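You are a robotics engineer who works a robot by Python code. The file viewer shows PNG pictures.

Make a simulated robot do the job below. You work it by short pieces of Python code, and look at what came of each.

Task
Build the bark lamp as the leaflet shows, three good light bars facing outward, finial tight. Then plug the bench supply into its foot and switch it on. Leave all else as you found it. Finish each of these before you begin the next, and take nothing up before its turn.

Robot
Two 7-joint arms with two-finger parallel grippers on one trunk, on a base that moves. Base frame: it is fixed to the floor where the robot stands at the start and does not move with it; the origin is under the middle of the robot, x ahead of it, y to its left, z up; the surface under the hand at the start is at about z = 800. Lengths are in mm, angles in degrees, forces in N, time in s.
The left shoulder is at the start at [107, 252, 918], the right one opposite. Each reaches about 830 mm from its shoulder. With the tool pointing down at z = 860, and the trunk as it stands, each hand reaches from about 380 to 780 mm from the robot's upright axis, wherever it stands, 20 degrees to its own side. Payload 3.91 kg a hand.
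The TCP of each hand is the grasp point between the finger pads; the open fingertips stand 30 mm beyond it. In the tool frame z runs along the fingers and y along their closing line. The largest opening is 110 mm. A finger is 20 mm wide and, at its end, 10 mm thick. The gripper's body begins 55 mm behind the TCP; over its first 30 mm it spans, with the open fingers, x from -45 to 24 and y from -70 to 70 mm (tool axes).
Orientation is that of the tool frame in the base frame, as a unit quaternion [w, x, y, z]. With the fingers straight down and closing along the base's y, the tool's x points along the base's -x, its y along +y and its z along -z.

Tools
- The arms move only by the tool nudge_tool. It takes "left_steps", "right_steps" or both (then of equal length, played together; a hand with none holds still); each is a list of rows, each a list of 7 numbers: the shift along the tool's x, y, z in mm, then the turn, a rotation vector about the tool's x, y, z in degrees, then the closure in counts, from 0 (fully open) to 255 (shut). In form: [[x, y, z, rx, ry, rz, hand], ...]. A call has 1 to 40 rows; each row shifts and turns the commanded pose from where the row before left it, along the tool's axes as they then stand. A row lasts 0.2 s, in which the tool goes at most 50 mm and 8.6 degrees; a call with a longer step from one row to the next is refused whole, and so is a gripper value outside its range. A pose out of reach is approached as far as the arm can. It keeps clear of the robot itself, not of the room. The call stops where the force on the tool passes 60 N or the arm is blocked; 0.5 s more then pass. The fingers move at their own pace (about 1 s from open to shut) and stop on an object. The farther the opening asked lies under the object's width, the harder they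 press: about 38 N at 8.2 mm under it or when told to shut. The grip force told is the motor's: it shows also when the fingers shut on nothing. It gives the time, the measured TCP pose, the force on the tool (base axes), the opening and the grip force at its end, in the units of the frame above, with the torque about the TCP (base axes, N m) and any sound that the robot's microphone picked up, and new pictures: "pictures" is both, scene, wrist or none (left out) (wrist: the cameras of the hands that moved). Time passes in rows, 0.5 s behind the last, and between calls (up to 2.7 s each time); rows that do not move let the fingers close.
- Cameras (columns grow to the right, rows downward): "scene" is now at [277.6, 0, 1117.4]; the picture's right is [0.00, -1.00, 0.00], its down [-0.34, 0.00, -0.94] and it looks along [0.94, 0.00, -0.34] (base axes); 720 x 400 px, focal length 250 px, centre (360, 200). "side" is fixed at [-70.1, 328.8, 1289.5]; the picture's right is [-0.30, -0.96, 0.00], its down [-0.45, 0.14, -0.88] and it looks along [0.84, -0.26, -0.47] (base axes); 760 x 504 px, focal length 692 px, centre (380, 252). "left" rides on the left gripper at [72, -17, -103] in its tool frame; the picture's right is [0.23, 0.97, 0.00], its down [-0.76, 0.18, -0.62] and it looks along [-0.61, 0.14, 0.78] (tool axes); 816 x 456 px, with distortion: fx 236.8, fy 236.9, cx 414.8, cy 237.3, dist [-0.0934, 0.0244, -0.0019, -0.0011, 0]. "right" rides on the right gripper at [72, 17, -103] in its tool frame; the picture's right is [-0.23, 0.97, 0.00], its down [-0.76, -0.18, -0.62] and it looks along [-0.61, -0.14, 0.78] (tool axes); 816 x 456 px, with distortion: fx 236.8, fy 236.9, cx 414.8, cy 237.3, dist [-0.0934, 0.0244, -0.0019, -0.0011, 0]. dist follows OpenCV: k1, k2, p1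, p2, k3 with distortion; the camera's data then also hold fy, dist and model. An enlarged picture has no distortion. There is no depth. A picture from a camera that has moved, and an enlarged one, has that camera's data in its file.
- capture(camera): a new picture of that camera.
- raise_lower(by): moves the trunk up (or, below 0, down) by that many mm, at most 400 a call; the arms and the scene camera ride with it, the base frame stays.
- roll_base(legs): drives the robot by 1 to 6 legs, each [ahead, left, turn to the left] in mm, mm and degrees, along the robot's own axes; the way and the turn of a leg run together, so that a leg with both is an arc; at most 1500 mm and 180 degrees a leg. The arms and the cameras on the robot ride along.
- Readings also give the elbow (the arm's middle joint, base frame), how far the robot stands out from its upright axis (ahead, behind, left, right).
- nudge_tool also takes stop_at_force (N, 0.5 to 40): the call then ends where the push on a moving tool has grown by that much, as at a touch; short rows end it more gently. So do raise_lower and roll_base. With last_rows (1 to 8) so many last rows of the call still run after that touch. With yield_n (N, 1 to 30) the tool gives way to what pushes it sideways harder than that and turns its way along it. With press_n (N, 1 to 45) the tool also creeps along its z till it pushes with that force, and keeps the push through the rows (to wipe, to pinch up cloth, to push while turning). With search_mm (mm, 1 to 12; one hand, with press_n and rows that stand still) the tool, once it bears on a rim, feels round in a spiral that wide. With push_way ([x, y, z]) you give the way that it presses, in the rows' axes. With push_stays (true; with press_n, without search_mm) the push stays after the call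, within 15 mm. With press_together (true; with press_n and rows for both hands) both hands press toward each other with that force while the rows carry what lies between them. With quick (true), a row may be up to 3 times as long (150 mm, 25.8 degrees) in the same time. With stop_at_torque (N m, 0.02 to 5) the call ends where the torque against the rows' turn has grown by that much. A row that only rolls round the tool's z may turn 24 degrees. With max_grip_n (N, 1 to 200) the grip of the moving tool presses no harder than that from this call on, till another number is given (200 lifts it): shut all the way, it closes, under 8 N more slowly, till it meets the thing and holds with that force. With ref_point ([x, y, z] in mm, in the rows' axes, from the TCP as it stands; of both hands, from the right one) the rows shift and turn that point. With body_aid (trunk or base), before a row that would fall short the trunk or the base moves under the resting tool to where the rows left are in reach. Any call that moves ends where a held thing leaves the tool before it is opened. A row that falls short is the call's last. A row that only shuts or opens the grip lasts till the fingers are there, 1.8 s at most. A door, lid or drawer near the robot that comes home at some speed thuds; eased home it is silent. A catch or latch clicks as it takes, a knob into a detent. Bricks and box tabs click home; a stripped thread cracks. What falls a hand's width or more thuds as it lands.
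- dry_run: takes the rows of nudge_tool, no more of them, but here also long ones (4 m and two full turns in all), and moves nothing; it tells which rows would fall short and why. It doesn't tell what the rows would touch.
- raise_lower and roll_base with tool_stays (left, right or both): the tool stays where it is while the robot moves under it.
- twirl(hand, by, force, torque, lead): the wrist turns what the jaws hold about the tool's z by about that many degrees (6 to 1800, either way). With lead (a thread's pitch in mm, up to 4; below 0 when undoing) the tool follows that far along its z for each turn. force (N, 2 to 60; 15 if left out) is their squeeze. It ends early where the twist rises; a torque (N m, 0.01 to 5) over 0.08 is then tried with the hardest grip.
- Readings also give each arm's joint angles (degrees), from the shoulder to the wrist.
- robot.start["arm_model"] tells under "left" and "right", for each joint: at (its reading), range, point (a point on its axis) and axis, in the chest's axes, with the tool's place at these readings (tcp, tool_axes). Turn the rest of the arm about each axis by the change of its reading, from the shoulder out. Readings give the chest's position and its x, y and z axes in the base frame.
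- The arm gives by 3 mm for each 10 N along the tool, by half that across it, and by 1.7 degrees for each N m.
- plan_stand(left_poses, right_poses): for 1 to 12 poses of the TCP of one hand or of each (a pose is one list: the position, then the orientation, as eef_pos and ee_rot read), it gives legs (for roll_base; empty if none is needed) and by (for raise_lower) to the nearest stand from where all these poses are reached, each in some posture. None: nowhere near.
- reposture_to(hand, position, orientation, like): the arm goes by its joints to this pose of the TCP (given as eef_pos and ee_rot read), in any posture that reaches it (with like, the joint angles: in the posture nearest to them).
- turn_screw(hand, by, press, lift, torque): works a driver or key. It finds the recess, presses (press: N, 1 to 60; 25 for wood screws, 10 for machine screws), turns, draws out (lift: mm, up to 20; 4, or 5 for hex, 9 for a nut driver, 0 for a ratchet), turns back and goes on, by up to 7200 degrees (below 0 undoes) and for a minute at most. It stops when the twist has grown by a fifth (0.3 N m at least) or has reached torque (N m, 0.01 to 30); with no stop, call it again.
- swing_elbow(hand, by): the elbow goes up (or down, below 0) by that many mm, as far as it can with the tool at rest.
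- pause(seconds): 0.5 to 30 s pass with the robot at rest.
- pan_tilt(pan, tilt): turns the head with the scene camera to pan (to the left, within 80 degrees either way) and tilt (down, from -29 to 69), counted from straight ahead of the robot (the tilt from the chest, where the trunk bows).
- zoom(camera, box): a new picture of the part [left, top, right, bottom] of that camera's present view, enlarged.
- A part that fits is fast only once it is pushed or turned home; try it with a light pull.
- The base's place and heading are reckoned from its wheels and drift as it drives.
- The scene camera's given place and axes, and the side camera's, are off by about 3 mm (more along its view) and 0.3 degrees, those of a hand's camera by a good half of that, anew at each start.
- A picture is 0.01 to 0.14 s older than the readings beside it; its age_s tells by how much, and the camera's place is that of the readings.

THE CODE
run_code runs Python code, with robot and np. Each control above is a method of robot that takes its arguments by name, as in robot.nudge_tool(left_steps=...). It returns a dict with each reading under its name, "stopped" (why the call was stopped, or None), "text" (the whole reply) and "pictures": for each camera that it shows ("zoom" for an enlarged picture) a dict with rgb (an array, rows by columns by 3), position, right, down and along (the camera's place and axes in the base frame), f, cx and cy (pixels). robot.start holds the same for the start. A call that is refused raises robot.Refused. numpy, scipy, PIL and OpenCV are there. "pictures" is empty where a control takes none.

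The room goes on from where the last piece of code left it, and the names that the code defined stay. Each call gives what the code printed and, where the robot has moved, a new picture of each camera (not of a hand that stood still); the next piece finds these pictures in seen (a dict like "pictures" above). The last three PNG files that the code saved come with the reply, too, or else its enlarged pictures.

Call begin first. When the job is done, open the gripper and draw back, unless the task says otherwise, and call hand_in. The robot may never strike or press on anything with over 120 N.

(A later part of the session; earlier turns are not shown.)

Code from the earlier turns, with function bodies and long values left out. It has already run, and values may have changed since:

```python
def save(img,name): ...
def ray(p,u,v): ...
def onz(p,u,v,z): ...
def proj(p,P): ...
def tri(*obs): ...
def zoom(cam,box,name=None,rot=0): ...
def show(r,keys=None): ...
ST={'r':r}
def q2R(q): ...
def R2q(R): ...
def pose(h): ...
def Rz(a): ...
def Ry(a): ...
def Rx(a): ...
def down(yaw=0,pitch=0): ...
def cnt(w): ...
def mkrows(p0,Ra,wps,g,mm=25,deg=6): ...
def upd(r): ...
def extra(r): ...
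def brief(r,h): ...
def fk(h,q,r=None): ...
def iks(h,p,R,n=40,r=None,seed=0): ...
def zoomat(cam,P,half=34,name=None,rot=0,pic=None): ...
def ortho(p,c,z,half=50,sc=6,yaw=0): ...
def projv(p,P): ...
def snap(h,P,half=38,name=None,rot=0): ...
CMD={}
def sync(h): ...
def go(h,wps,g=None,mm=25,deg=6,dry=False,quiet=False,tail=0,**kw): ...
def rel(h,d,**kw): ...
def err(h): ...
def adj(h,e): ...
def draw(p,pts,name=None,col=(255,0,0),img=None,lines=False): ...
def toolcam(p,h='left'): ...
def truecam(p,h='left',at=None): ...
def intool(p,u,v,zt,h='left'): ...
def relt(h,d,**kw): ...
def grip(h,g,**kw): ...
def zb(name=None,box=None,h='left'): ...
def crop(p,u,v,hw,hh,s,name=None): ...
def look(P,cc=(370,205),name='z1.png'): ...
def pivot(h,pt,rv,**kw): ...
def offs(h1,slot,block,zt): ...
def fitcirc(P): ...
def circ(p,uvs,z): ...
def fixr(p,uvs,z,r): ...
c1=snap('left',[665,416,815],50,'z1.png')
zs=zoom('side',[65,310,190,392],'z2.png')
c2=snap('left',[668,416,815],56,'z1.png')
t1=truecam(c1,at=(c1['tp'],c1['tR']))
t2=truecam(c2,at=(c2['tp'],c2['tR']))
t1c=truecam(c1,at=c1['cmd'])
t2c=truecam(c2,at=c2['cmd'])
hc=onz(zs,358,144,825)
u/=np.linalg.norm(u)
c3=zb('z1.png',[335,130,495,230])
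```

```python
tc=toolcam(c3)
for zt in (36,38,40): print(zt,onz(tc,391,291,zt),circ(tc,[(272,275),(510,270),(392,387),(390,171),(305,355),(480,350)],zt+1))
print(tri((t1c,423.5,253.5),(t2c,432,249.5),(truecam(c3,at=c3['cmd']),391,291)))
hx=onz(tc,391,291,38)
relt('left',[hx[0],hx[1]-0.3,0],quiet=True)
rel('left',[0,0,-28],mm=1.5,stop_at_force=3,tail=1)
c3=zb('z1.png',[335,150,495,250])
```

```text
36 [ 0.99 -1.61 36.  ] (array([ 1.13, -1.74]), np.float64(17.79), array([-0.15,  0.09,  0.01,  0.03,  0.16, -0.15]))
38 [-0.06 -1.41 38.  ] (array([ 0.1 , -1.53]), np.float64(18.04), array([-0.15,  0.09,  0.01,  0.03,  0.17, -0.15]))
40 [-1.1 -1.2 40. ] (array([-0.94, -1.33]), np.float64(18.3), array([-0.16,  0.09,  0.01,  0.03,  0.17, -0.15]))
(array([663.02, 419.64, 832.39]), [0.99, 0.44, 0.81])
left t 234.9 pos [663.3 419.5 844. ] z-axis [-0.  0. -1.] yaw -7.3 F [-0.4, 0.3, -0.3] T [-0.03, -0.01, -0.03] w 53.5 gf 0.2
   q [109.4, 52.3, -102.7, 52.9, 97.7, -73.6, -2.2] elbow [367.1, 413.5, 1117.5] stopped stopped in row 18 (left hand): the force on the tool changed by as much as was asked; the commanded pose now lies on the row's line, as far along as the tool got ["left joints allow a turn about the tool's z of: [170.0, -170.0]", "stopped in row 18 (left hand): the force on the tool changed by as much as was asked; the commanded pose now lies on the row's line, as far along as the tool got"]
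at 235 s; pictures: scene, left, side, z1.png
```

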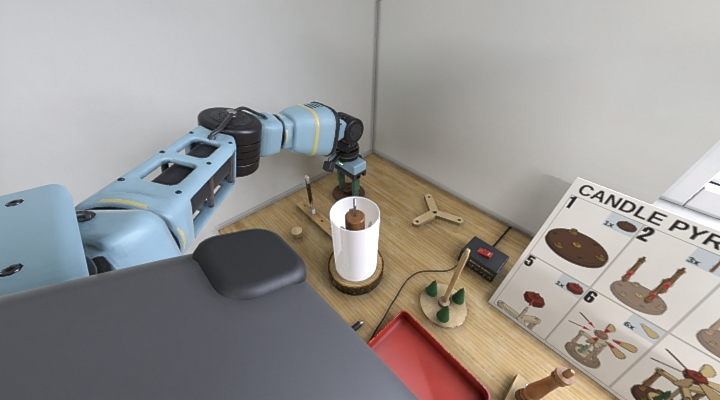

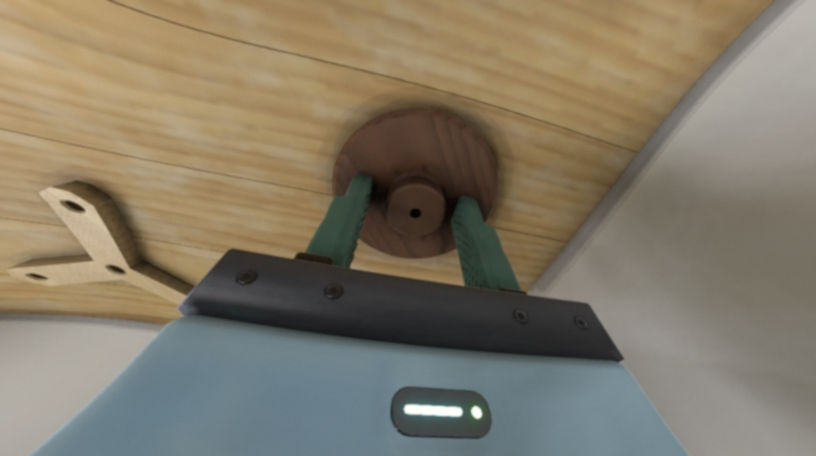

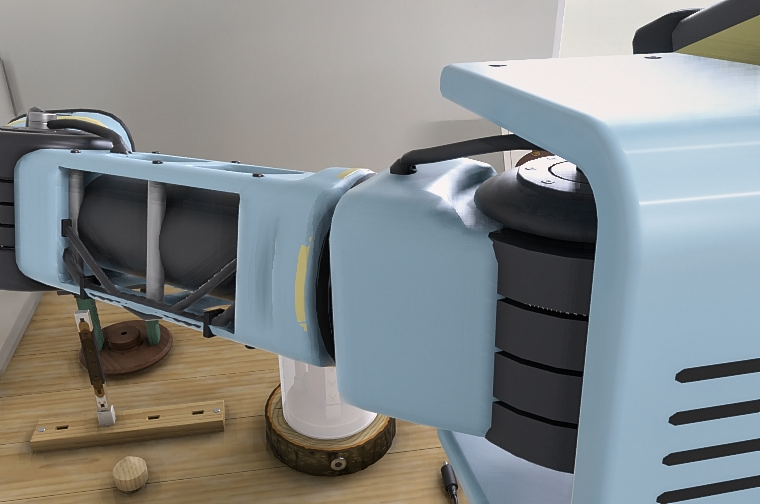

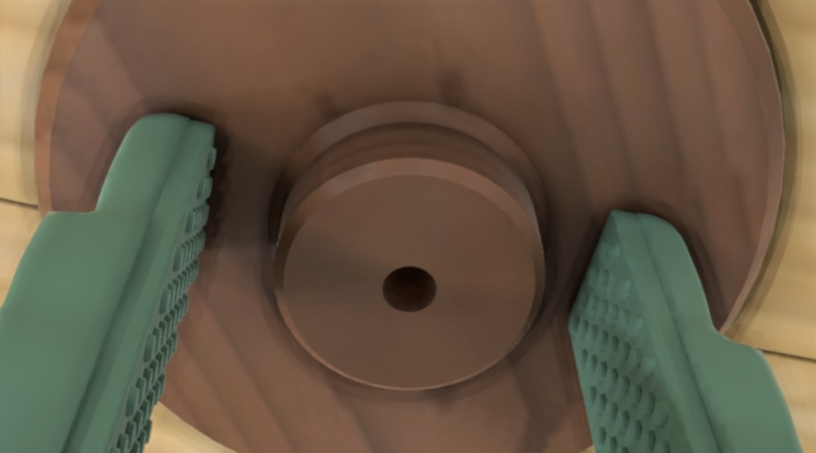

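```python
tc=toolcam(c3)
for zt in (12,14,16): print(zt,onz(tc,409.5,289,zt),circ(tc,[(275,270),(545,270),(410,390),(410,157),(310,350),(510,350)],zt+1))
print('fillet',circ(tc,[(270,220),(410,100),(548,215),(310,138),(505,135)],30))
print('disc',circ(tc,[(35,150),(785,130),(60,20),(745,0),(735,320),(160,402),(220,452)],31.5))
```

```text
12 [ 1.5   1.03 12.  ] (array([1.87, 1.01]), np.float64(17.57), array([-0.05, -0.06,  0.25,  0.11, -0.13, -0.12]))
14 [ 0.25  1.32 14.  ] (array([0.63, 1.3 ]), np.float64(17.88), array([-0.05, -0.07,  0.25,  0.11, -0.14, -0.12]))
16 [-1.01  1.62 16.  ] (array([-0.61,  1.6 ]), np.float64(18.18), array([-0.05, -0.07,  0.26,  0.12, -0.14, -0.12]))
fillet (array([-0.53,  1.47]), np.float64(19.98), array([ 0.02,  0.09,  0.02, -0.07, -0.07]))
disc (array([-0.41,  1.39]), np.float64(53.31), array([-0.28,  0.1 ,  0.34,  0.02, -0.22, -0.95,  0.98]))
at 235 s; pictures: none, as the robot has not moved
```

```python
relt('left',[0,0,-2.5],quiet=True)
relt('left',[-0.4,1.1,0],quiet=True)
grip('left',255,max_grip_n=30)
rel('left',[0,0,25],mm=5,tail=2)
c4=zb('z1.png',[325,100,505,260])
```

```text
left t 237.3 pos [664.5 418.7 846.1] z-axis [-0.  0. -1.] yaw -7.3 F [0.8, -0.1, 0.6] T [-0.02, 0.04, -0.02] w 35.1 gf 28.5
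   q [109.6, 52.3, -102.6, 52.8, 97.7, -73.9, -2.4] elbow [366.9, 412.7, 1118.9] stopped None ["left joints allow a turn about the tool's z of: [170.0, -170.0]"]
left t 238.8 pos [663.9 419.3 871.1] z-axis [-0.  0. -1.] yaw -7.3 F [-0.1, 0.3, -0.9] T [0.0, -0.01, 0.03] w 35.1 gf 29.2
   q [112.1, 53.6, -101.8, 54.8, 96.7, -76.8, -1.4] elbow [366.5, 420.2, 1128.0] stopped None ["left joints allow a turn about the tool's z of: [170.0, -170.0]"]
at 239 s; pictures: scene, left, side, z1.png
```

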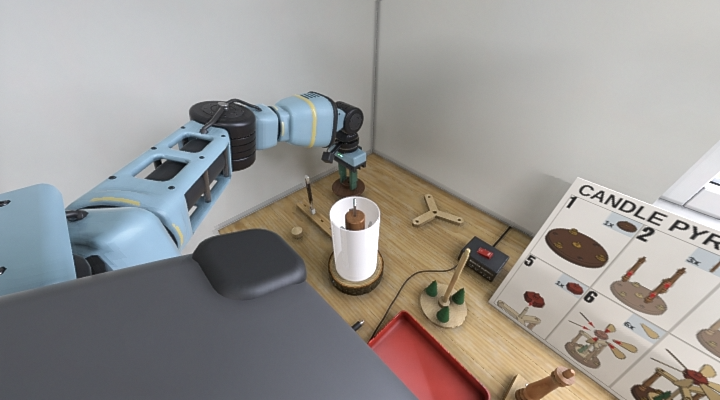

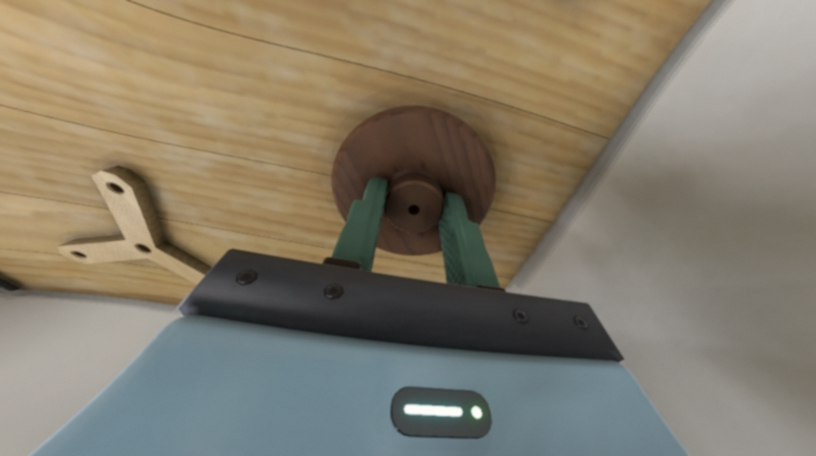

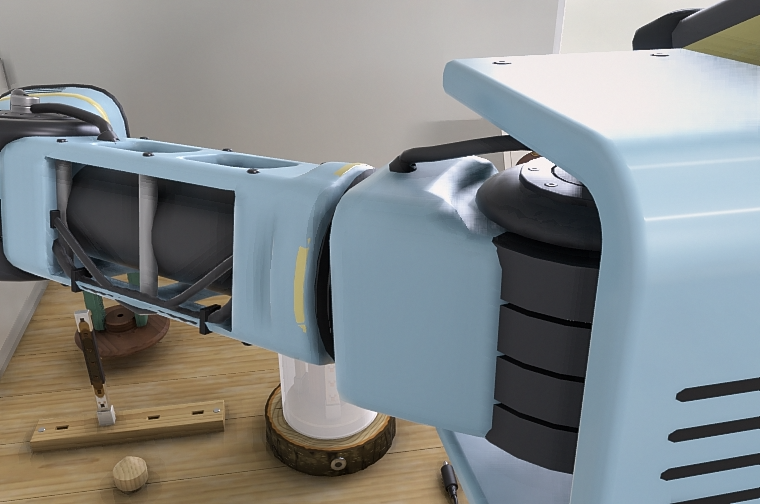

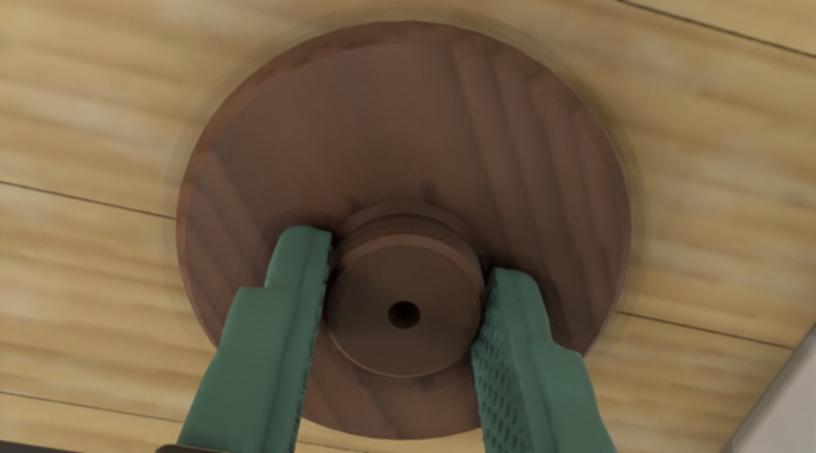

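```python
tc=toolcam(c4)
print('hole',onz(tc,403.5,314.5,17.3),'disc',circ(tc,[(176,230),(632,225),(405,20),(405,439),(240,84),(570,88),(215,345),(590,348)],34))
E=[]
go('left',[([660,400,1000],down(-7)),([620,330,1092],None)],mm=15,quiet=True); E.append(err('left'))
go('left',[([560,240,1092],None)],mm=15,quiet=True); E.append(err('left'))
go('left',[([535,215,1092],None)],mm=10,tail=2); E.append(err('left'))
print(np.array(E))
c5=snap('left',[464.5,218.7,1000],60,'z1.png'); c5['cmd']=CMD['left']
```

```text
hole [ 0.35  0.2  17.3 ] disc (array([ 1.06, -0.  ]), np.float64(52.9), array([-0.08,  0.11,  0.2 ,  0.39, -0.01, -0.04, -0.19, -0.38]))
left t 246.4 pos [ 534.9  213.6 1091.6] z-axis [ 0. -0. -1.] yaw -6.8 F [0.0, 0.3, -0.6] T [-0.02, 0.01, 0.0] w 35.1 gf 28.3
   q [135.5, 57.9, -93.4, 105.6, 104.0, -100.4, 47.0] elbow [334.5, 438.5, 1215.9] stopped None ["left joints allow a turn about the tool's z of: [220.0, -130.0]"]
[[-0.9   0.1   0.6  -0.01 -0.11  0.23]
 [-1.1  -1.8  -1.1   0.11 -0.12  0.23]
 [-0.1  -1.4  -0.4  -0.01 -0.11  0.23]]
at 246 s; pictures: scene, left, side, z1.png
```

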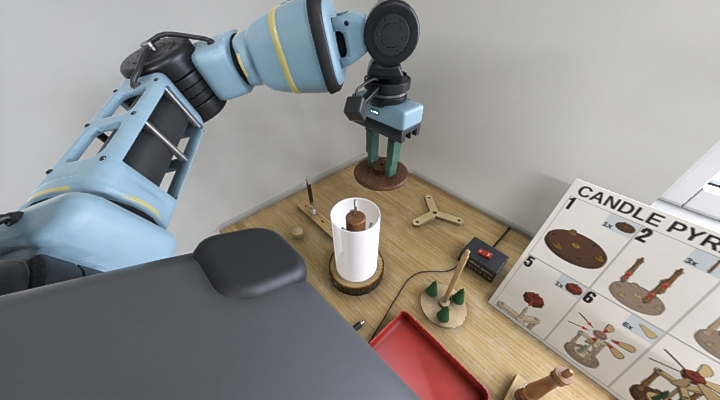

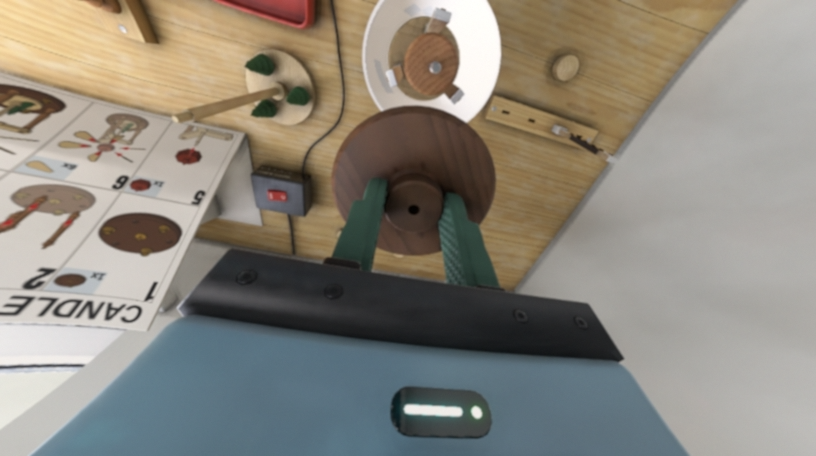

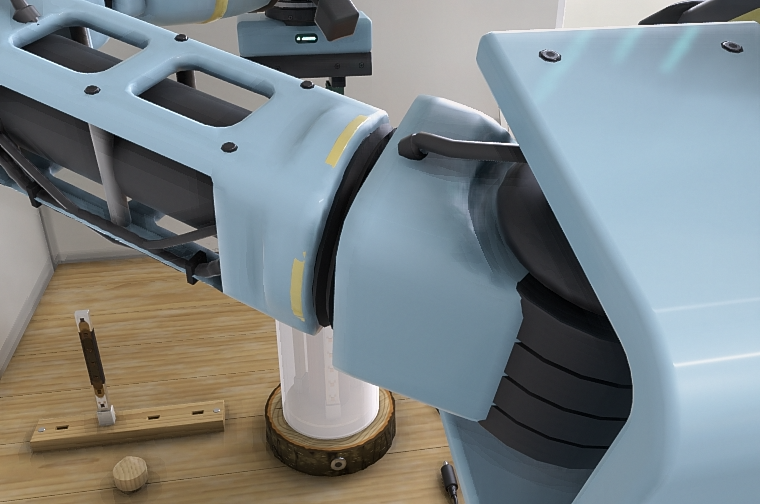

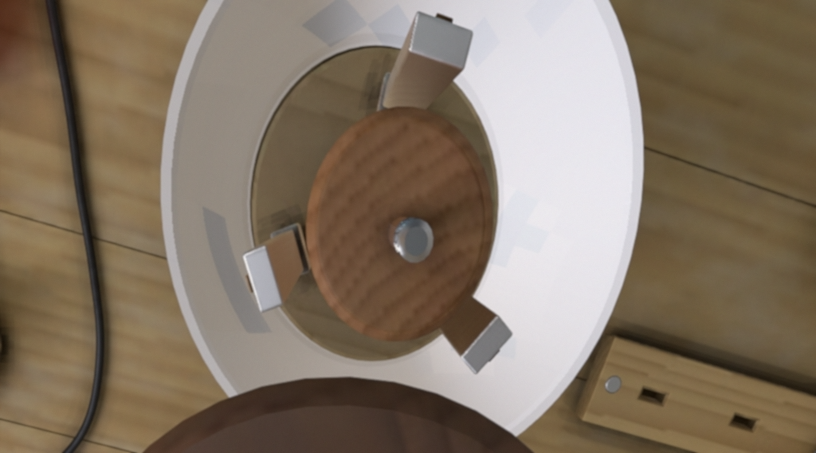

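```python
tc=toolcam(c5)
rod=onz(tc,415,240,62); print('rod',rod)
print('shade',circ(tc,[(161,200),(644,160),(205,0),(610,0),(237,393),(520,435),(180,310),(610,320)],94.5))
print('core',circ(tc,[(306,230),(494,215),(400,107),(395,341)],106))
hole=np.array([0.6,0.1])
d=rod[:2]-hole; print(d)
relt('left',[d[0],d[1],0],mm=8,quiet=True)
relt('left',[0,0,10],mm=2,stop_at_force=3,tail=2)
zc=zoomat('scene',[465,219,1015],40,'z2.png'); zs=zoom('side',[250,180,400,300],'z3.png'); c6=zb('z1.png',[325,80,505,260])
```

```text
rod [71.32 -3.02 62.  ]
shade (array([72.26, -3.72]), np.float64(47.85), array([ 0.21, -0.28,  0.27, -0.38, -1.4 ,  0.54,  0.7 ,  0.31]))
core (array([71.18, -3.09]), np.float64(19.98), array([ 0.08,  0.08, -0.09, -0.08]))
[70.72 -3.12]
left t 250.1 pos [ 463.2  220.4 1081.2] z-axis [ 0. -0. -1.] yaw -6.8 F [-0.2, 0.1, -1.3] T [-0.01, -0.02, 0.01] w 35.1 gf 28.6
   q [140.5, 66.6, -94.4, 121.6, 107.7, -100.0, 54.5] elbow [293.8, 469.0, 1204.7] stopped None ["left joints allow a turn about the tool's z of: [230.0, -120.0]"]
at 250 s; pictures: scene, left, side, z2.png, z3.png, z1.png
```

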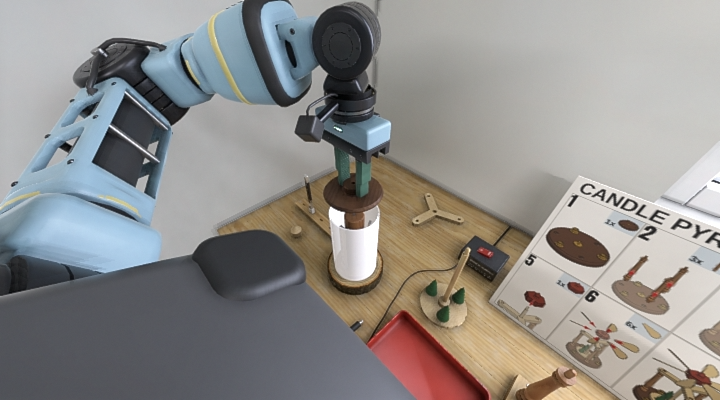

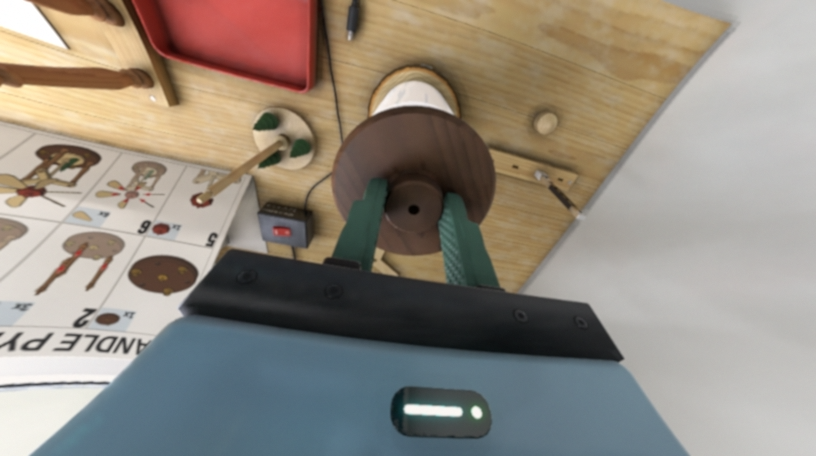

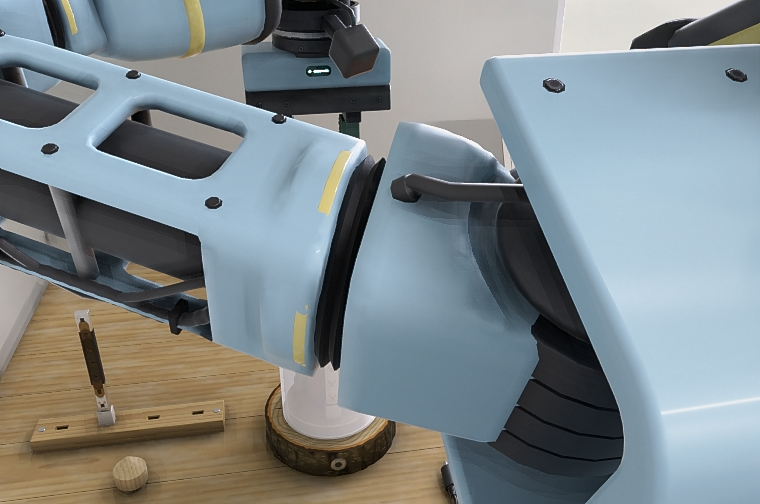

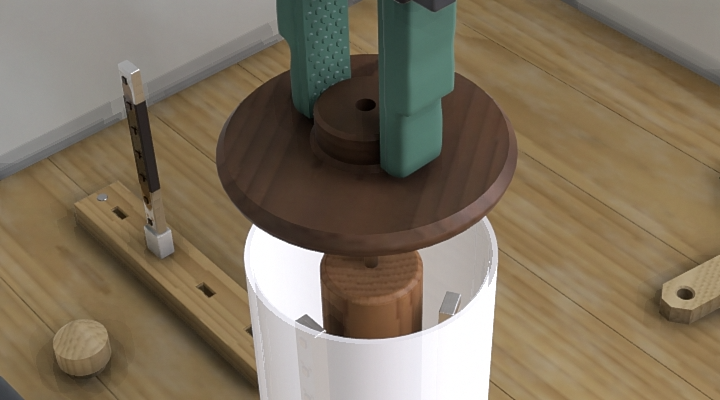

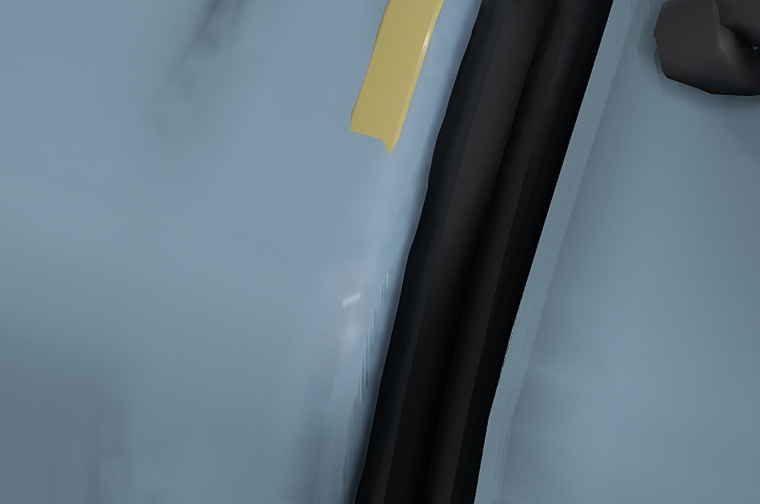

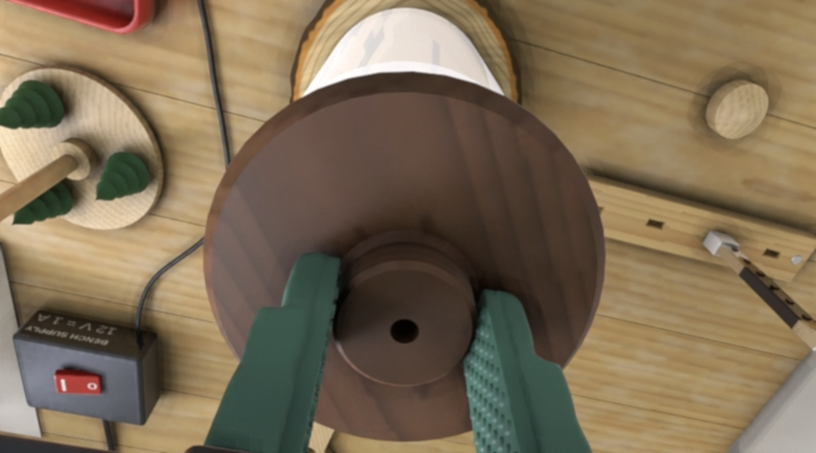

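```python
h=onz(zc,366,104.5,1064); rb=onz(zc,372,263,986)
dc=circ(zc,[(217,155),(518,146),(365,55),(260,85),(480,88)],1047); sc_=circ(zc,[(244.5,260),(498,252),(375,345),(290,321),(460,319)],997)
u=(rb-np.array(zc['position']))[:2]; u/=np.linalg.norm(u); n=np.array([-u[1],u[0]])
print(h,rb,dc,sc_,n); print('lateral rod-hole',(rb-h)[:2]@n,'along',(rb-h)[:2]@u,' shade-disc',(sc_[0]-dc[0])@n,(sc_[0]-dc[0])@u)
tc=toolcam(c6)
print('shade near rim',[onz(tc,*uv,84.3) for uv in [(408,62),(340,72),(480,78)]], fixr(tc,[(408,62),(340,72),(480,78)],84.3,48))
print('shade bottom',fixr(tc,[(408,7),(350,27),(465,27)],252,48))
```

```text
[ 461.78  212.38 1064.  ] [463.61 212.81 986.  ] (array([461.75, 212.23]), np.float64(52.17), array([-0.16,  0.31,  0.2 ,  0.12, -0.47])) (array([461.44, 210.52]), np.float64(47.24), array([ 0.48, -0.29,  0.44, -0.94,  0.29])) [-0.66  0.75]
lateral rod-hole -0.8933583605455061 along 1.6572003664269803  shade-disc -1.075065330063191 -1.3692584731379867
shade near rim [array([47.59, -9.86, 84.3 ]), array([ 40.66, -28.42,  84.3 ]), array([48.41, 11.45, 84.3 ])] (array([ 1.39, -0.06]), array([-0.77,  0.44,  0.41]))
shade bottom (array([2.61, 0.5 ]), array([-1.1 ,  0.7 ,  0.71]))
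at 250 s; pictures: none, as the robot has not moved
```

```python
rel('left',[0.5,-0.2,0],quiet=True)
rel('left',[0,0,-20],mm=1,stop_at_force=3,tail=1)
zc=zoomat('scene',[465,219,1015],40,'z2.png'); c6=zb('z1.png',[325,80,505,260])
```

```text
left t 254.8 pos [ 465.   218.6 1061. ] z-axis [ 0. -0. -1.] yaw -6.8 F [0.2, 0.0, -0.6] T [-0.02, -0.04, -0.02] w 35.1 gf 28.5
   q [139.8, 67.2, -97.2, 122.7, 105.6, -97.2, 54.4] elbow [293.8, 470.2, 1203.3] stopped None ["left joints allow a turn about the tool's z of: [220.0, -120.0]"]
at 255 s; pictures: scene, left, side, z2.png, z1.png
```

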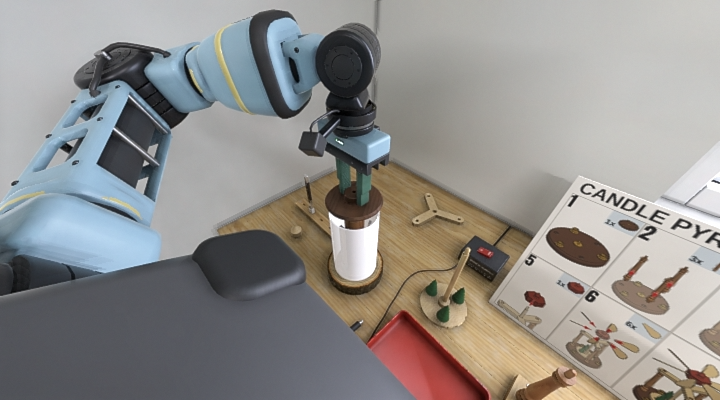

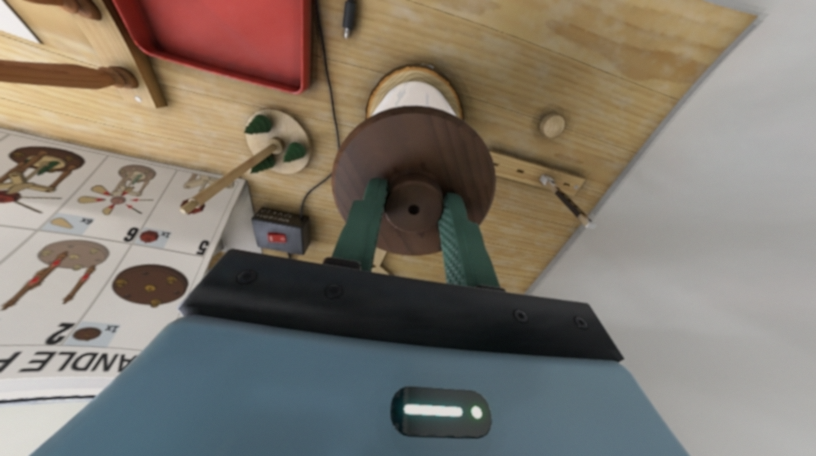

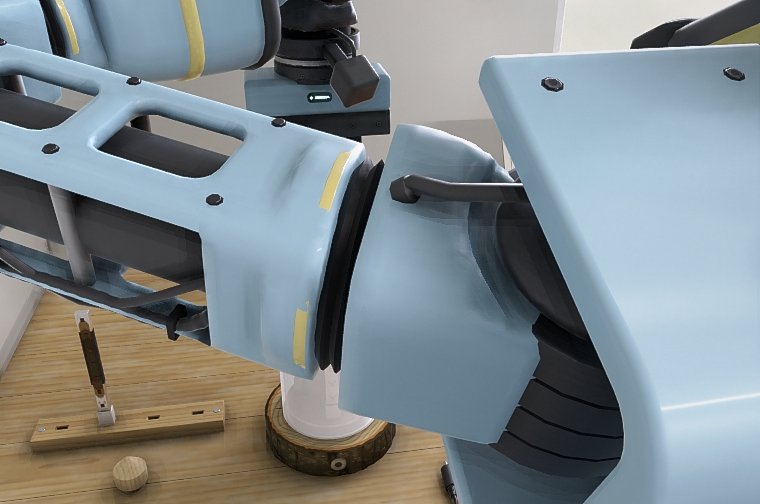

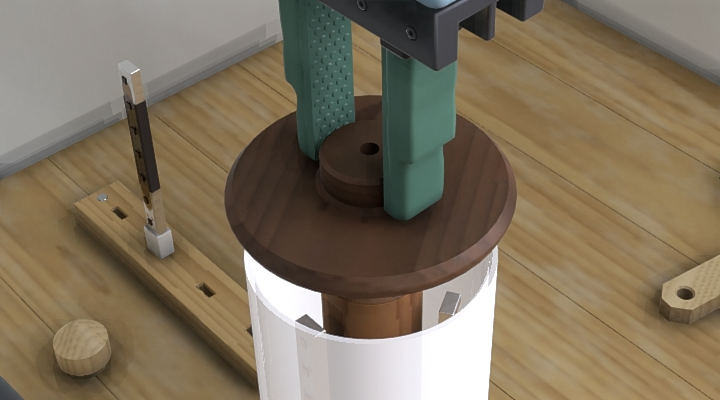

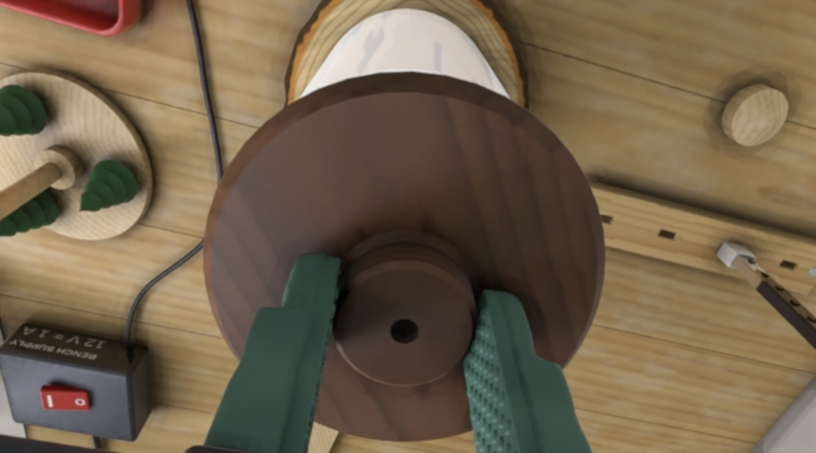

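```python
rel('left',[0,0,-32],mm=1,stop_at_force=4,tail=1)
zc=zoomat('scene',[465,219,1005],40,'z2.png'); c6=zb('z1.png',[325,80,505,260])
```

```text
left t 261.2 pos [ 464.7  219.9 1034.6] z-axis [ 0. -0. -1.] yaw -6.8 F [-0.6, 0.0, 0.3] T [0.05, 0.02, -0.01] w 35.1 gf 28.6
   q [136.6, 67.9, -98.2, 124.3, 102.3, -94.5, 54.7] elbow [291.4, 472.4, 1193.4] stopped stopped in row 30 (left hand): the force on the tool changed by as much as was asked; the commanded pose now lies on the row's line, as far along as the tool got ["left joints allow a turn about the tool's z of: [220.0, -120.0]", "stopped in row 30 (left hand): the force on the tool changed by as much as was asked; the commanded pose now lies on the row's line, as far along as the tool got"]
at 261 s; pictures: scene, left, side, z2.png, z1.png
```

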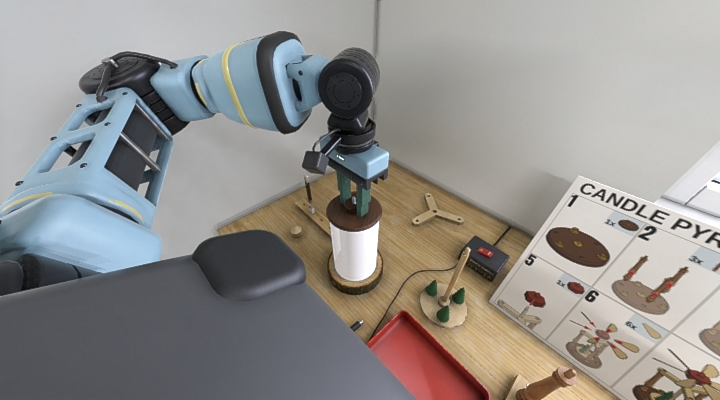

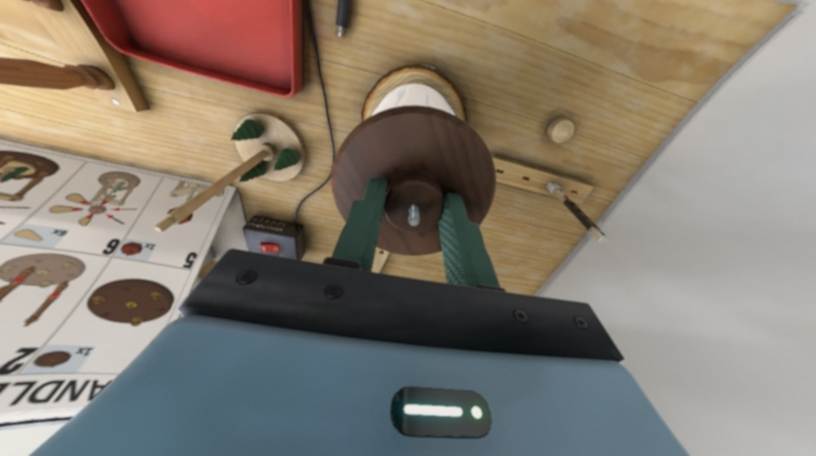

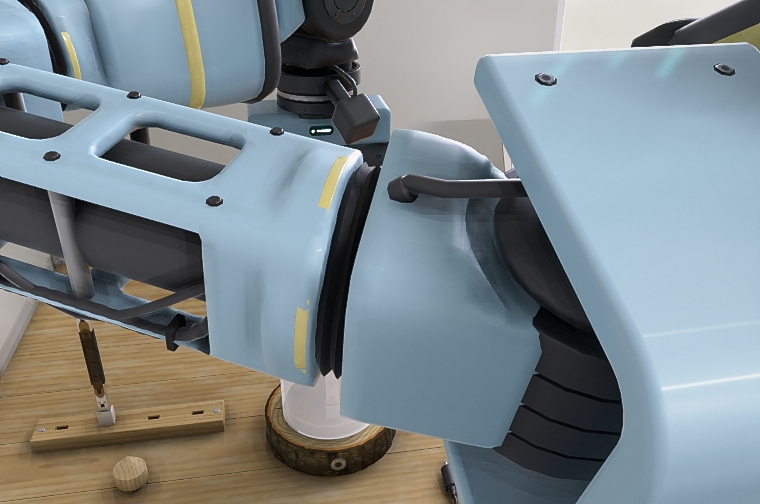

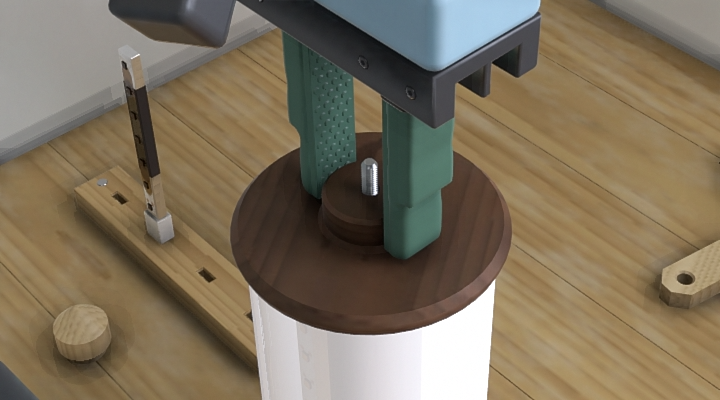

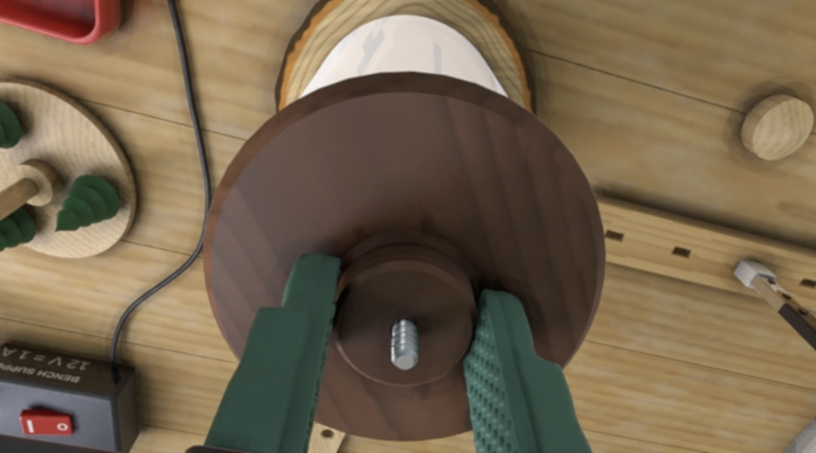

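```python
rel('left',[0,0,-6],mm=0.5,stop_at_force=7,tail=2)
grip('left',cnt(60))
rel('left',[0,0,55],mm=8,stop_at_force=4,quiet=True)
E=[]
go('left',[([500,330,1090],down(-7))],quiet=True); E.append(err('left'))
go('left',[([450,400,1060],down(-7))],mm=15); E.append(err('left'))
print(np.array(E))
zs=zoom('side',[95,440,170,504],'z1.png'); zc=zoomat('scene',[446,411,812],34,'z2.png'); f1=snap('left',[446,414,815],38,'z3.png'); f1['cmd']=CMD['left']
```

```text
left t 263.4 pos [ 464.6  219.9 1034.6] z-axis [ 0. -0. -1.] yaw -6.8 F [0.4, 0.1, 0.1] T [0.07, -0.02, -0.02] w 35.1 gf 28.9
   q [136.5, 68.0, -98.1, 124.3, 102.3, -94.6, 54.7] elbow [291.4, 472.4, 1193.4] stopped stopped in row 8 (left hand): the force on the tool changed by as much as was asked; the commanded pose now lies on the row's line, as far along as the tool got ["left joints allow a turn about the tool's z of: [220.0, -120.0]", "stopped in row 8 (left hand): the force on the tool changed by as much as was asked; the commanded pose now lies on the row's line, as far along as the tool got"]
left t 264.3 pos [ 464.6  219.9 1034.6] z-axis [ 0. -0. -1.] yaw -6.8 F [-0.9, 0.4, 0.3] T [-0.01, 0.02, -0.01] w 60.1 gf 0.0
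   q [136.5, 68.0, -98.0, 124.3, 102.3, -94.6, 54.7] elbow [291.4, 472.4, 1193.4] stopped None ["left joints allow a turn about the tool's z of: [220.0, -120.0]"]
left t 270.2 pos [ 449.   400.2 1060.2] z-axis [-0.   -0.01 -1.  ] yaw -6.7 F [0.5, 0.1, -0.2] T [-0.01, 0.01, -0.01] w 60.1 gf 0.0
   q [134.2, 89.9, -91.7, 113.3, 97.2, -105.7, 22.7] elbow [177.1, 520.1, 1163.8] stopped None ["left joints allow a turn about the tool's z of: [190.0, -150.0]"]
[[-0.5  -0.2   1.1  -0.23  0.01  0.35]
 [-1.    0.2   0.2  -0.34  0.02  0.35]]
at 270 s; pictures: scene, left, side, z1.png, z2.png, z3.png
```

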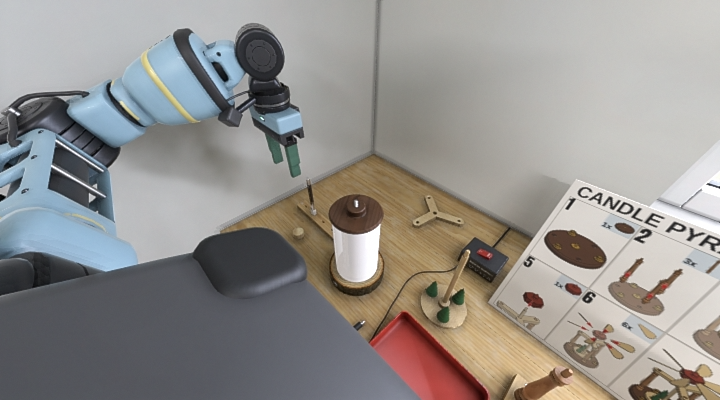

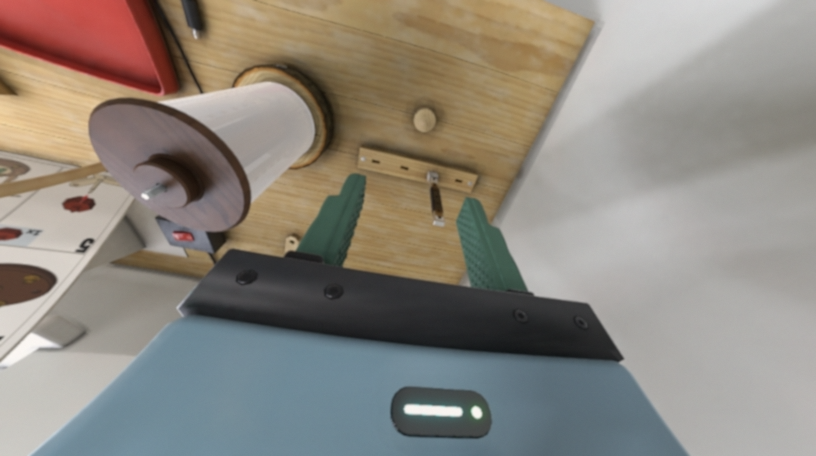

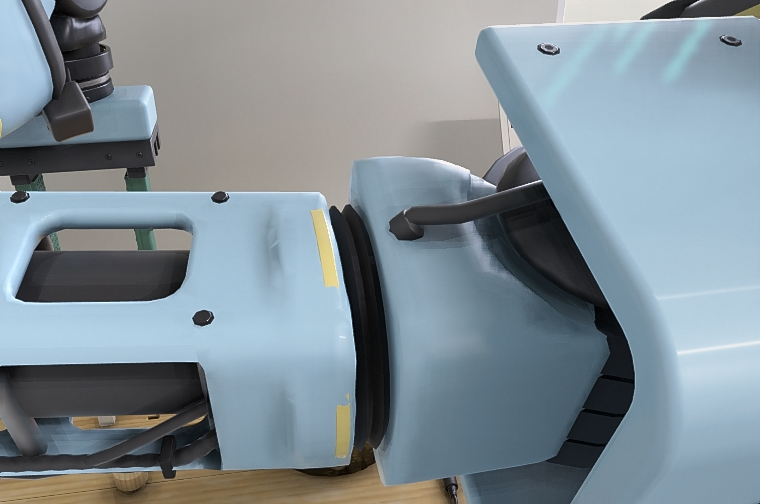

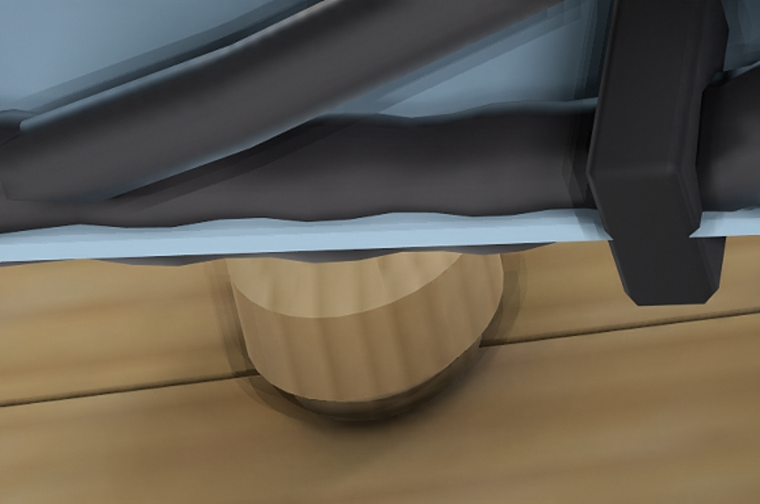

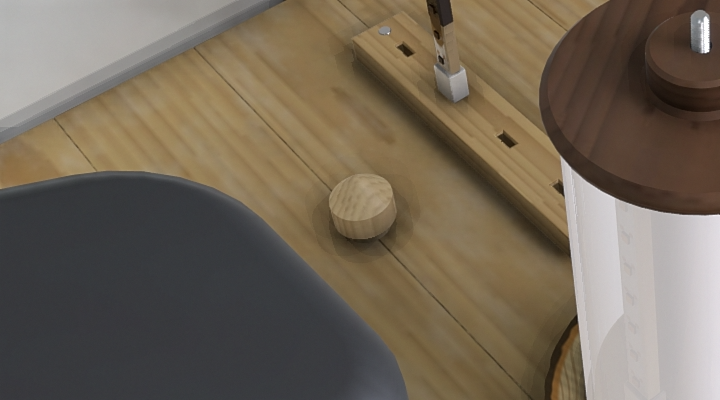

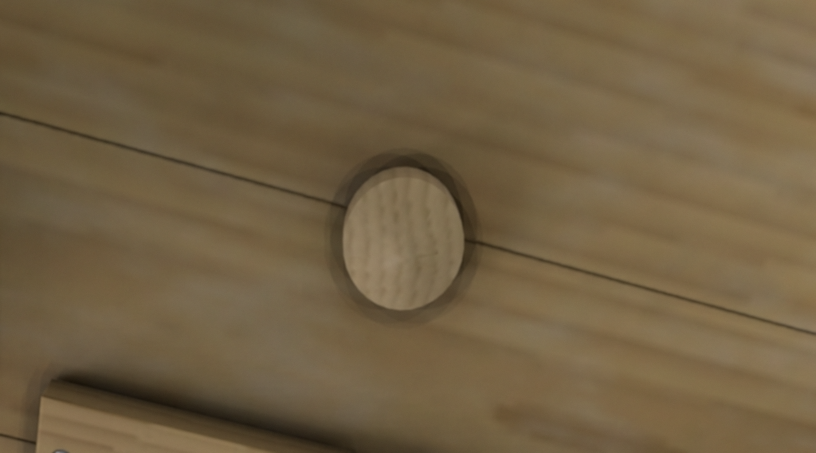

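```python
adj('left',np.mean(E,0)); t=truecam(f1)
fc=circ(t,[(343,240),(465,240),(403,311),(362,292),(447,289)],819); print(fc, ST['r']['stands out'],ST['r']['robot x, y, heading'])
print('neck/cyl from side', )
for z in (980,920,875):
    go('left',[([fc[0][0],fc[0][1],z],down(-7))],mm=12,g=cnt(48),stop_at_force=5,tail=1); print(ST['r']['stands out'])
    if ST['r']['stopped'] or ST['r']['left_elbow'][1]>535: break
f2=zb('z1.png',[345,140,481,216])
```

```text
(array([445.18, 412.77]), np.float64(14.73), array([ 0.06,  0.01,  0.18, -0.17, -0.09])) [507.0, 284.0, 648.0, 488.0] [36.1, -51.6, -5.1]
neck/cyl from side
left t 274.1 pos [445.8 412.4 981.2] z-axis [-0.  0. -1.] yaw -7.1 F [-0.4, 0.2, -0.1] T [0.02, 0.02, 0.0] w 47.7 gf 0.1
   q [125.2, 93.7, -96.6, 115.0, 90.8, -93.5, 19.4] elbow [157.6, 524.2, 1150.5] stopped None ["left joints allow a turn about the tool's z of: [190.0, -150.0]"]
[507.0, 284.0, 649.0, 488.0]
left t 276.9 pos [445.6 413.4 921.1] z-axis [-0.  0. -1.] yaw -7.1 F [-0.1, -0.3, -0.1] T [0.01, -0.02, 0.01] w 47.7 gf 0.1
   q [118.4, 93.3, -100.9, 114.6, 86.6, -83.3, 19.5] elbow [159.7, 522.3, 1150.0] stopped None ["left joints allow a turn about the tool's z of: [190.0, -150.0]"]
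[507.0, 284.0, 649.0, 488.0]
left t 279.1 pos [444.8 413.3 875.3] z-axis [-0.  0. -1.] yaw -7.1 F [0.5, 0.2, 0.2] T [0.06, -0.03, 0.03] w 47.7 gf 0.1
   q [113.3, 91.8, -104.0, 112.9, 83.7, -75.6, 20.0] elbow [166.1, 521.1, 1145.6] stopped None ["left joints allow a turn about the tool's z of: [190.0, -150.0]"]
[507.0, 284.0, 648.0, 488.0]
at 279 s; pictures: scene, left, side, z1.png
```

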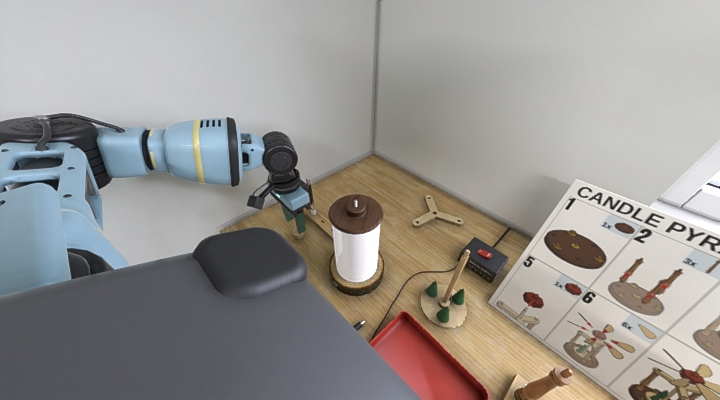

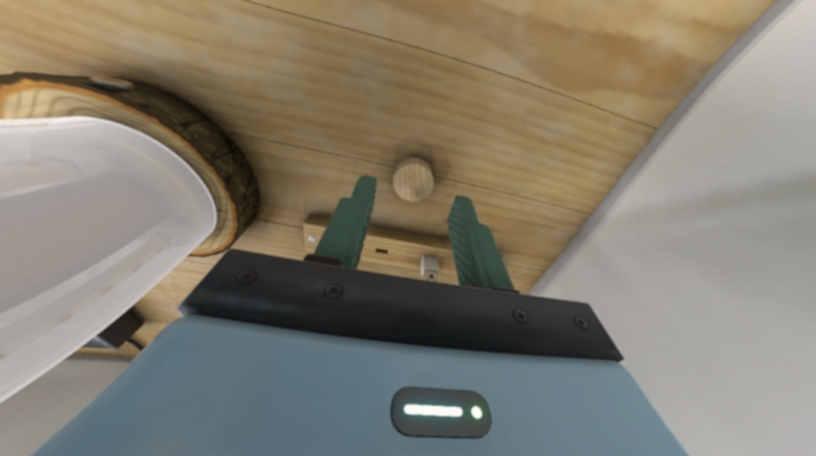

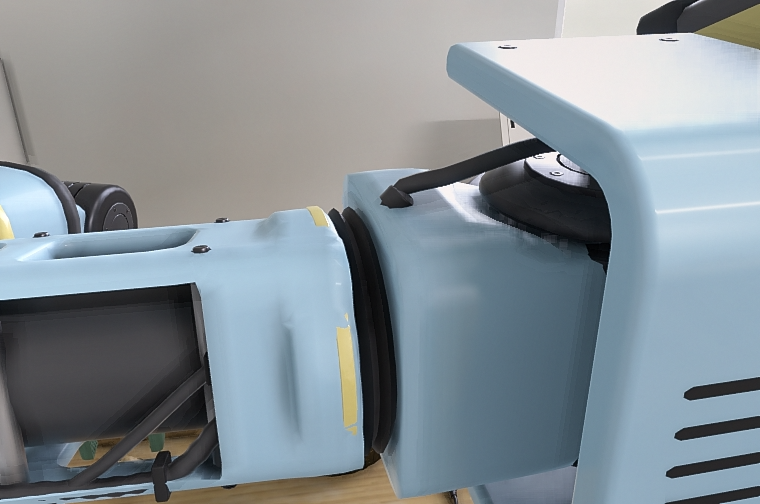

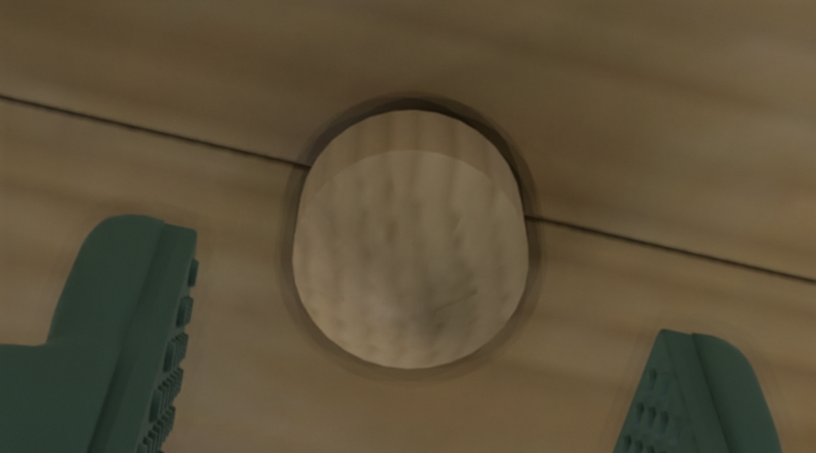

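```python
tc=toolcam(f2); TOP=[(292,260),(529,255),(410,369),(410,149),(320,188),(497,183),(330,340),(490,340)]
for zt in (52,55,58,61):
    c=circ(tc,TOP,zt); w=circ(truecam(f2,at=f2['cmd']),TOP,875-zt)
    print(zt,c,w[0], circ(t,[(343,240),(465,240),(403,311),(362,292),(447,289)],875-zt)[:2])
for zt in (64,67,70,73): print(zt,fixr(tc,[(412,110),(340,134),(490,140)],zt,14.7))
```

```text
52 (array([ 0.38, -0.15]), np.float64(14.5), array([-0.04, -0.02,  0.04,  0.01, -0.05,  0.08,  0.07, -0.08])) [444.78 412.67] (array([444.36, 412.54]), np.float64(14.56))
55 (array([-1.03,  0.16]), np.float64(14.78), array([-0.04, -0.02,  0.04,  0.01, -0.05,  0.08,  0.07, -0.09])) [446.23 412.8 ] (array([444.97, 412.71]), np.float64(14.69))
58 (array([-2.45,  0.47]), np.float64(15.06), array([-0.04, -0.02,  0.04,  0.01, -0.05,  0.08,  0.07, -0.09])) [447.67 412.93] (array([445.59, 412.88]), np.float64(14.82))
61 (array([-3.87,  0.78]), np.float64(15.34), array([-0.04, -0.03,  0.04,  0.01, -0.05,  0.08,  0.07, -0.09])) [449.11 413.07] (array([446.21, 413.06]), np.float64(14.94))
64 (array([ 0.4 , -0.07]), array([ 0.02, -0.02, -0.01]))
67 (array([-0.62,  0.16]), array([-0.02,  0.01,  0.01]))
70 (array([-1.63,  0.4 ]), array([-0.06,  0.04,  0.04]))
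73 (array([-2.64,  0.63]), array([-0.11,  0.07,  0.07]))
at 279 s; pictures: none, as the robot has not moved
```

```python
relt('left',[0,-0.4,30],mm=6,stop_at_force=3,quiet=True)
r=rel('left',[0,0,-22],mm=1,stop_at_force=3,tail=1)
print(ST['r']['stands out'])
f3=zb('z1.png',[345,165,481,241])
```

```text
left t 285.0 pos [445.5 412.6 829.9] z-axis [-0. -0. -1.] yaw -7.1 F [-0.2, 0.4, 0.0] T [-0.02, 0.02, -0.01] w 47.7 gf 0.0
   q [108.0, 89.0, -106.8, 110.1, 81.2, -67.8, 20.9] elbow [183.8, 518.5, 1141.7] stopped stopped in row 19 (left hand): the force on the tool changed by as much as was asked; the commanded pose now lies on the row's line, as far along as the tool got ["left joints allow a turn about the tool's z of: [190.0, -150.0]", "stopped in row 19 (left hand): the force on the tool changed by as much as was asked; the commanded pose now lies on the row's line, as far along as the tool got"]
[507.0, 284.0, 646.0, 488.0]
at 285 s; pictures: scene, left, side, z1.png
```

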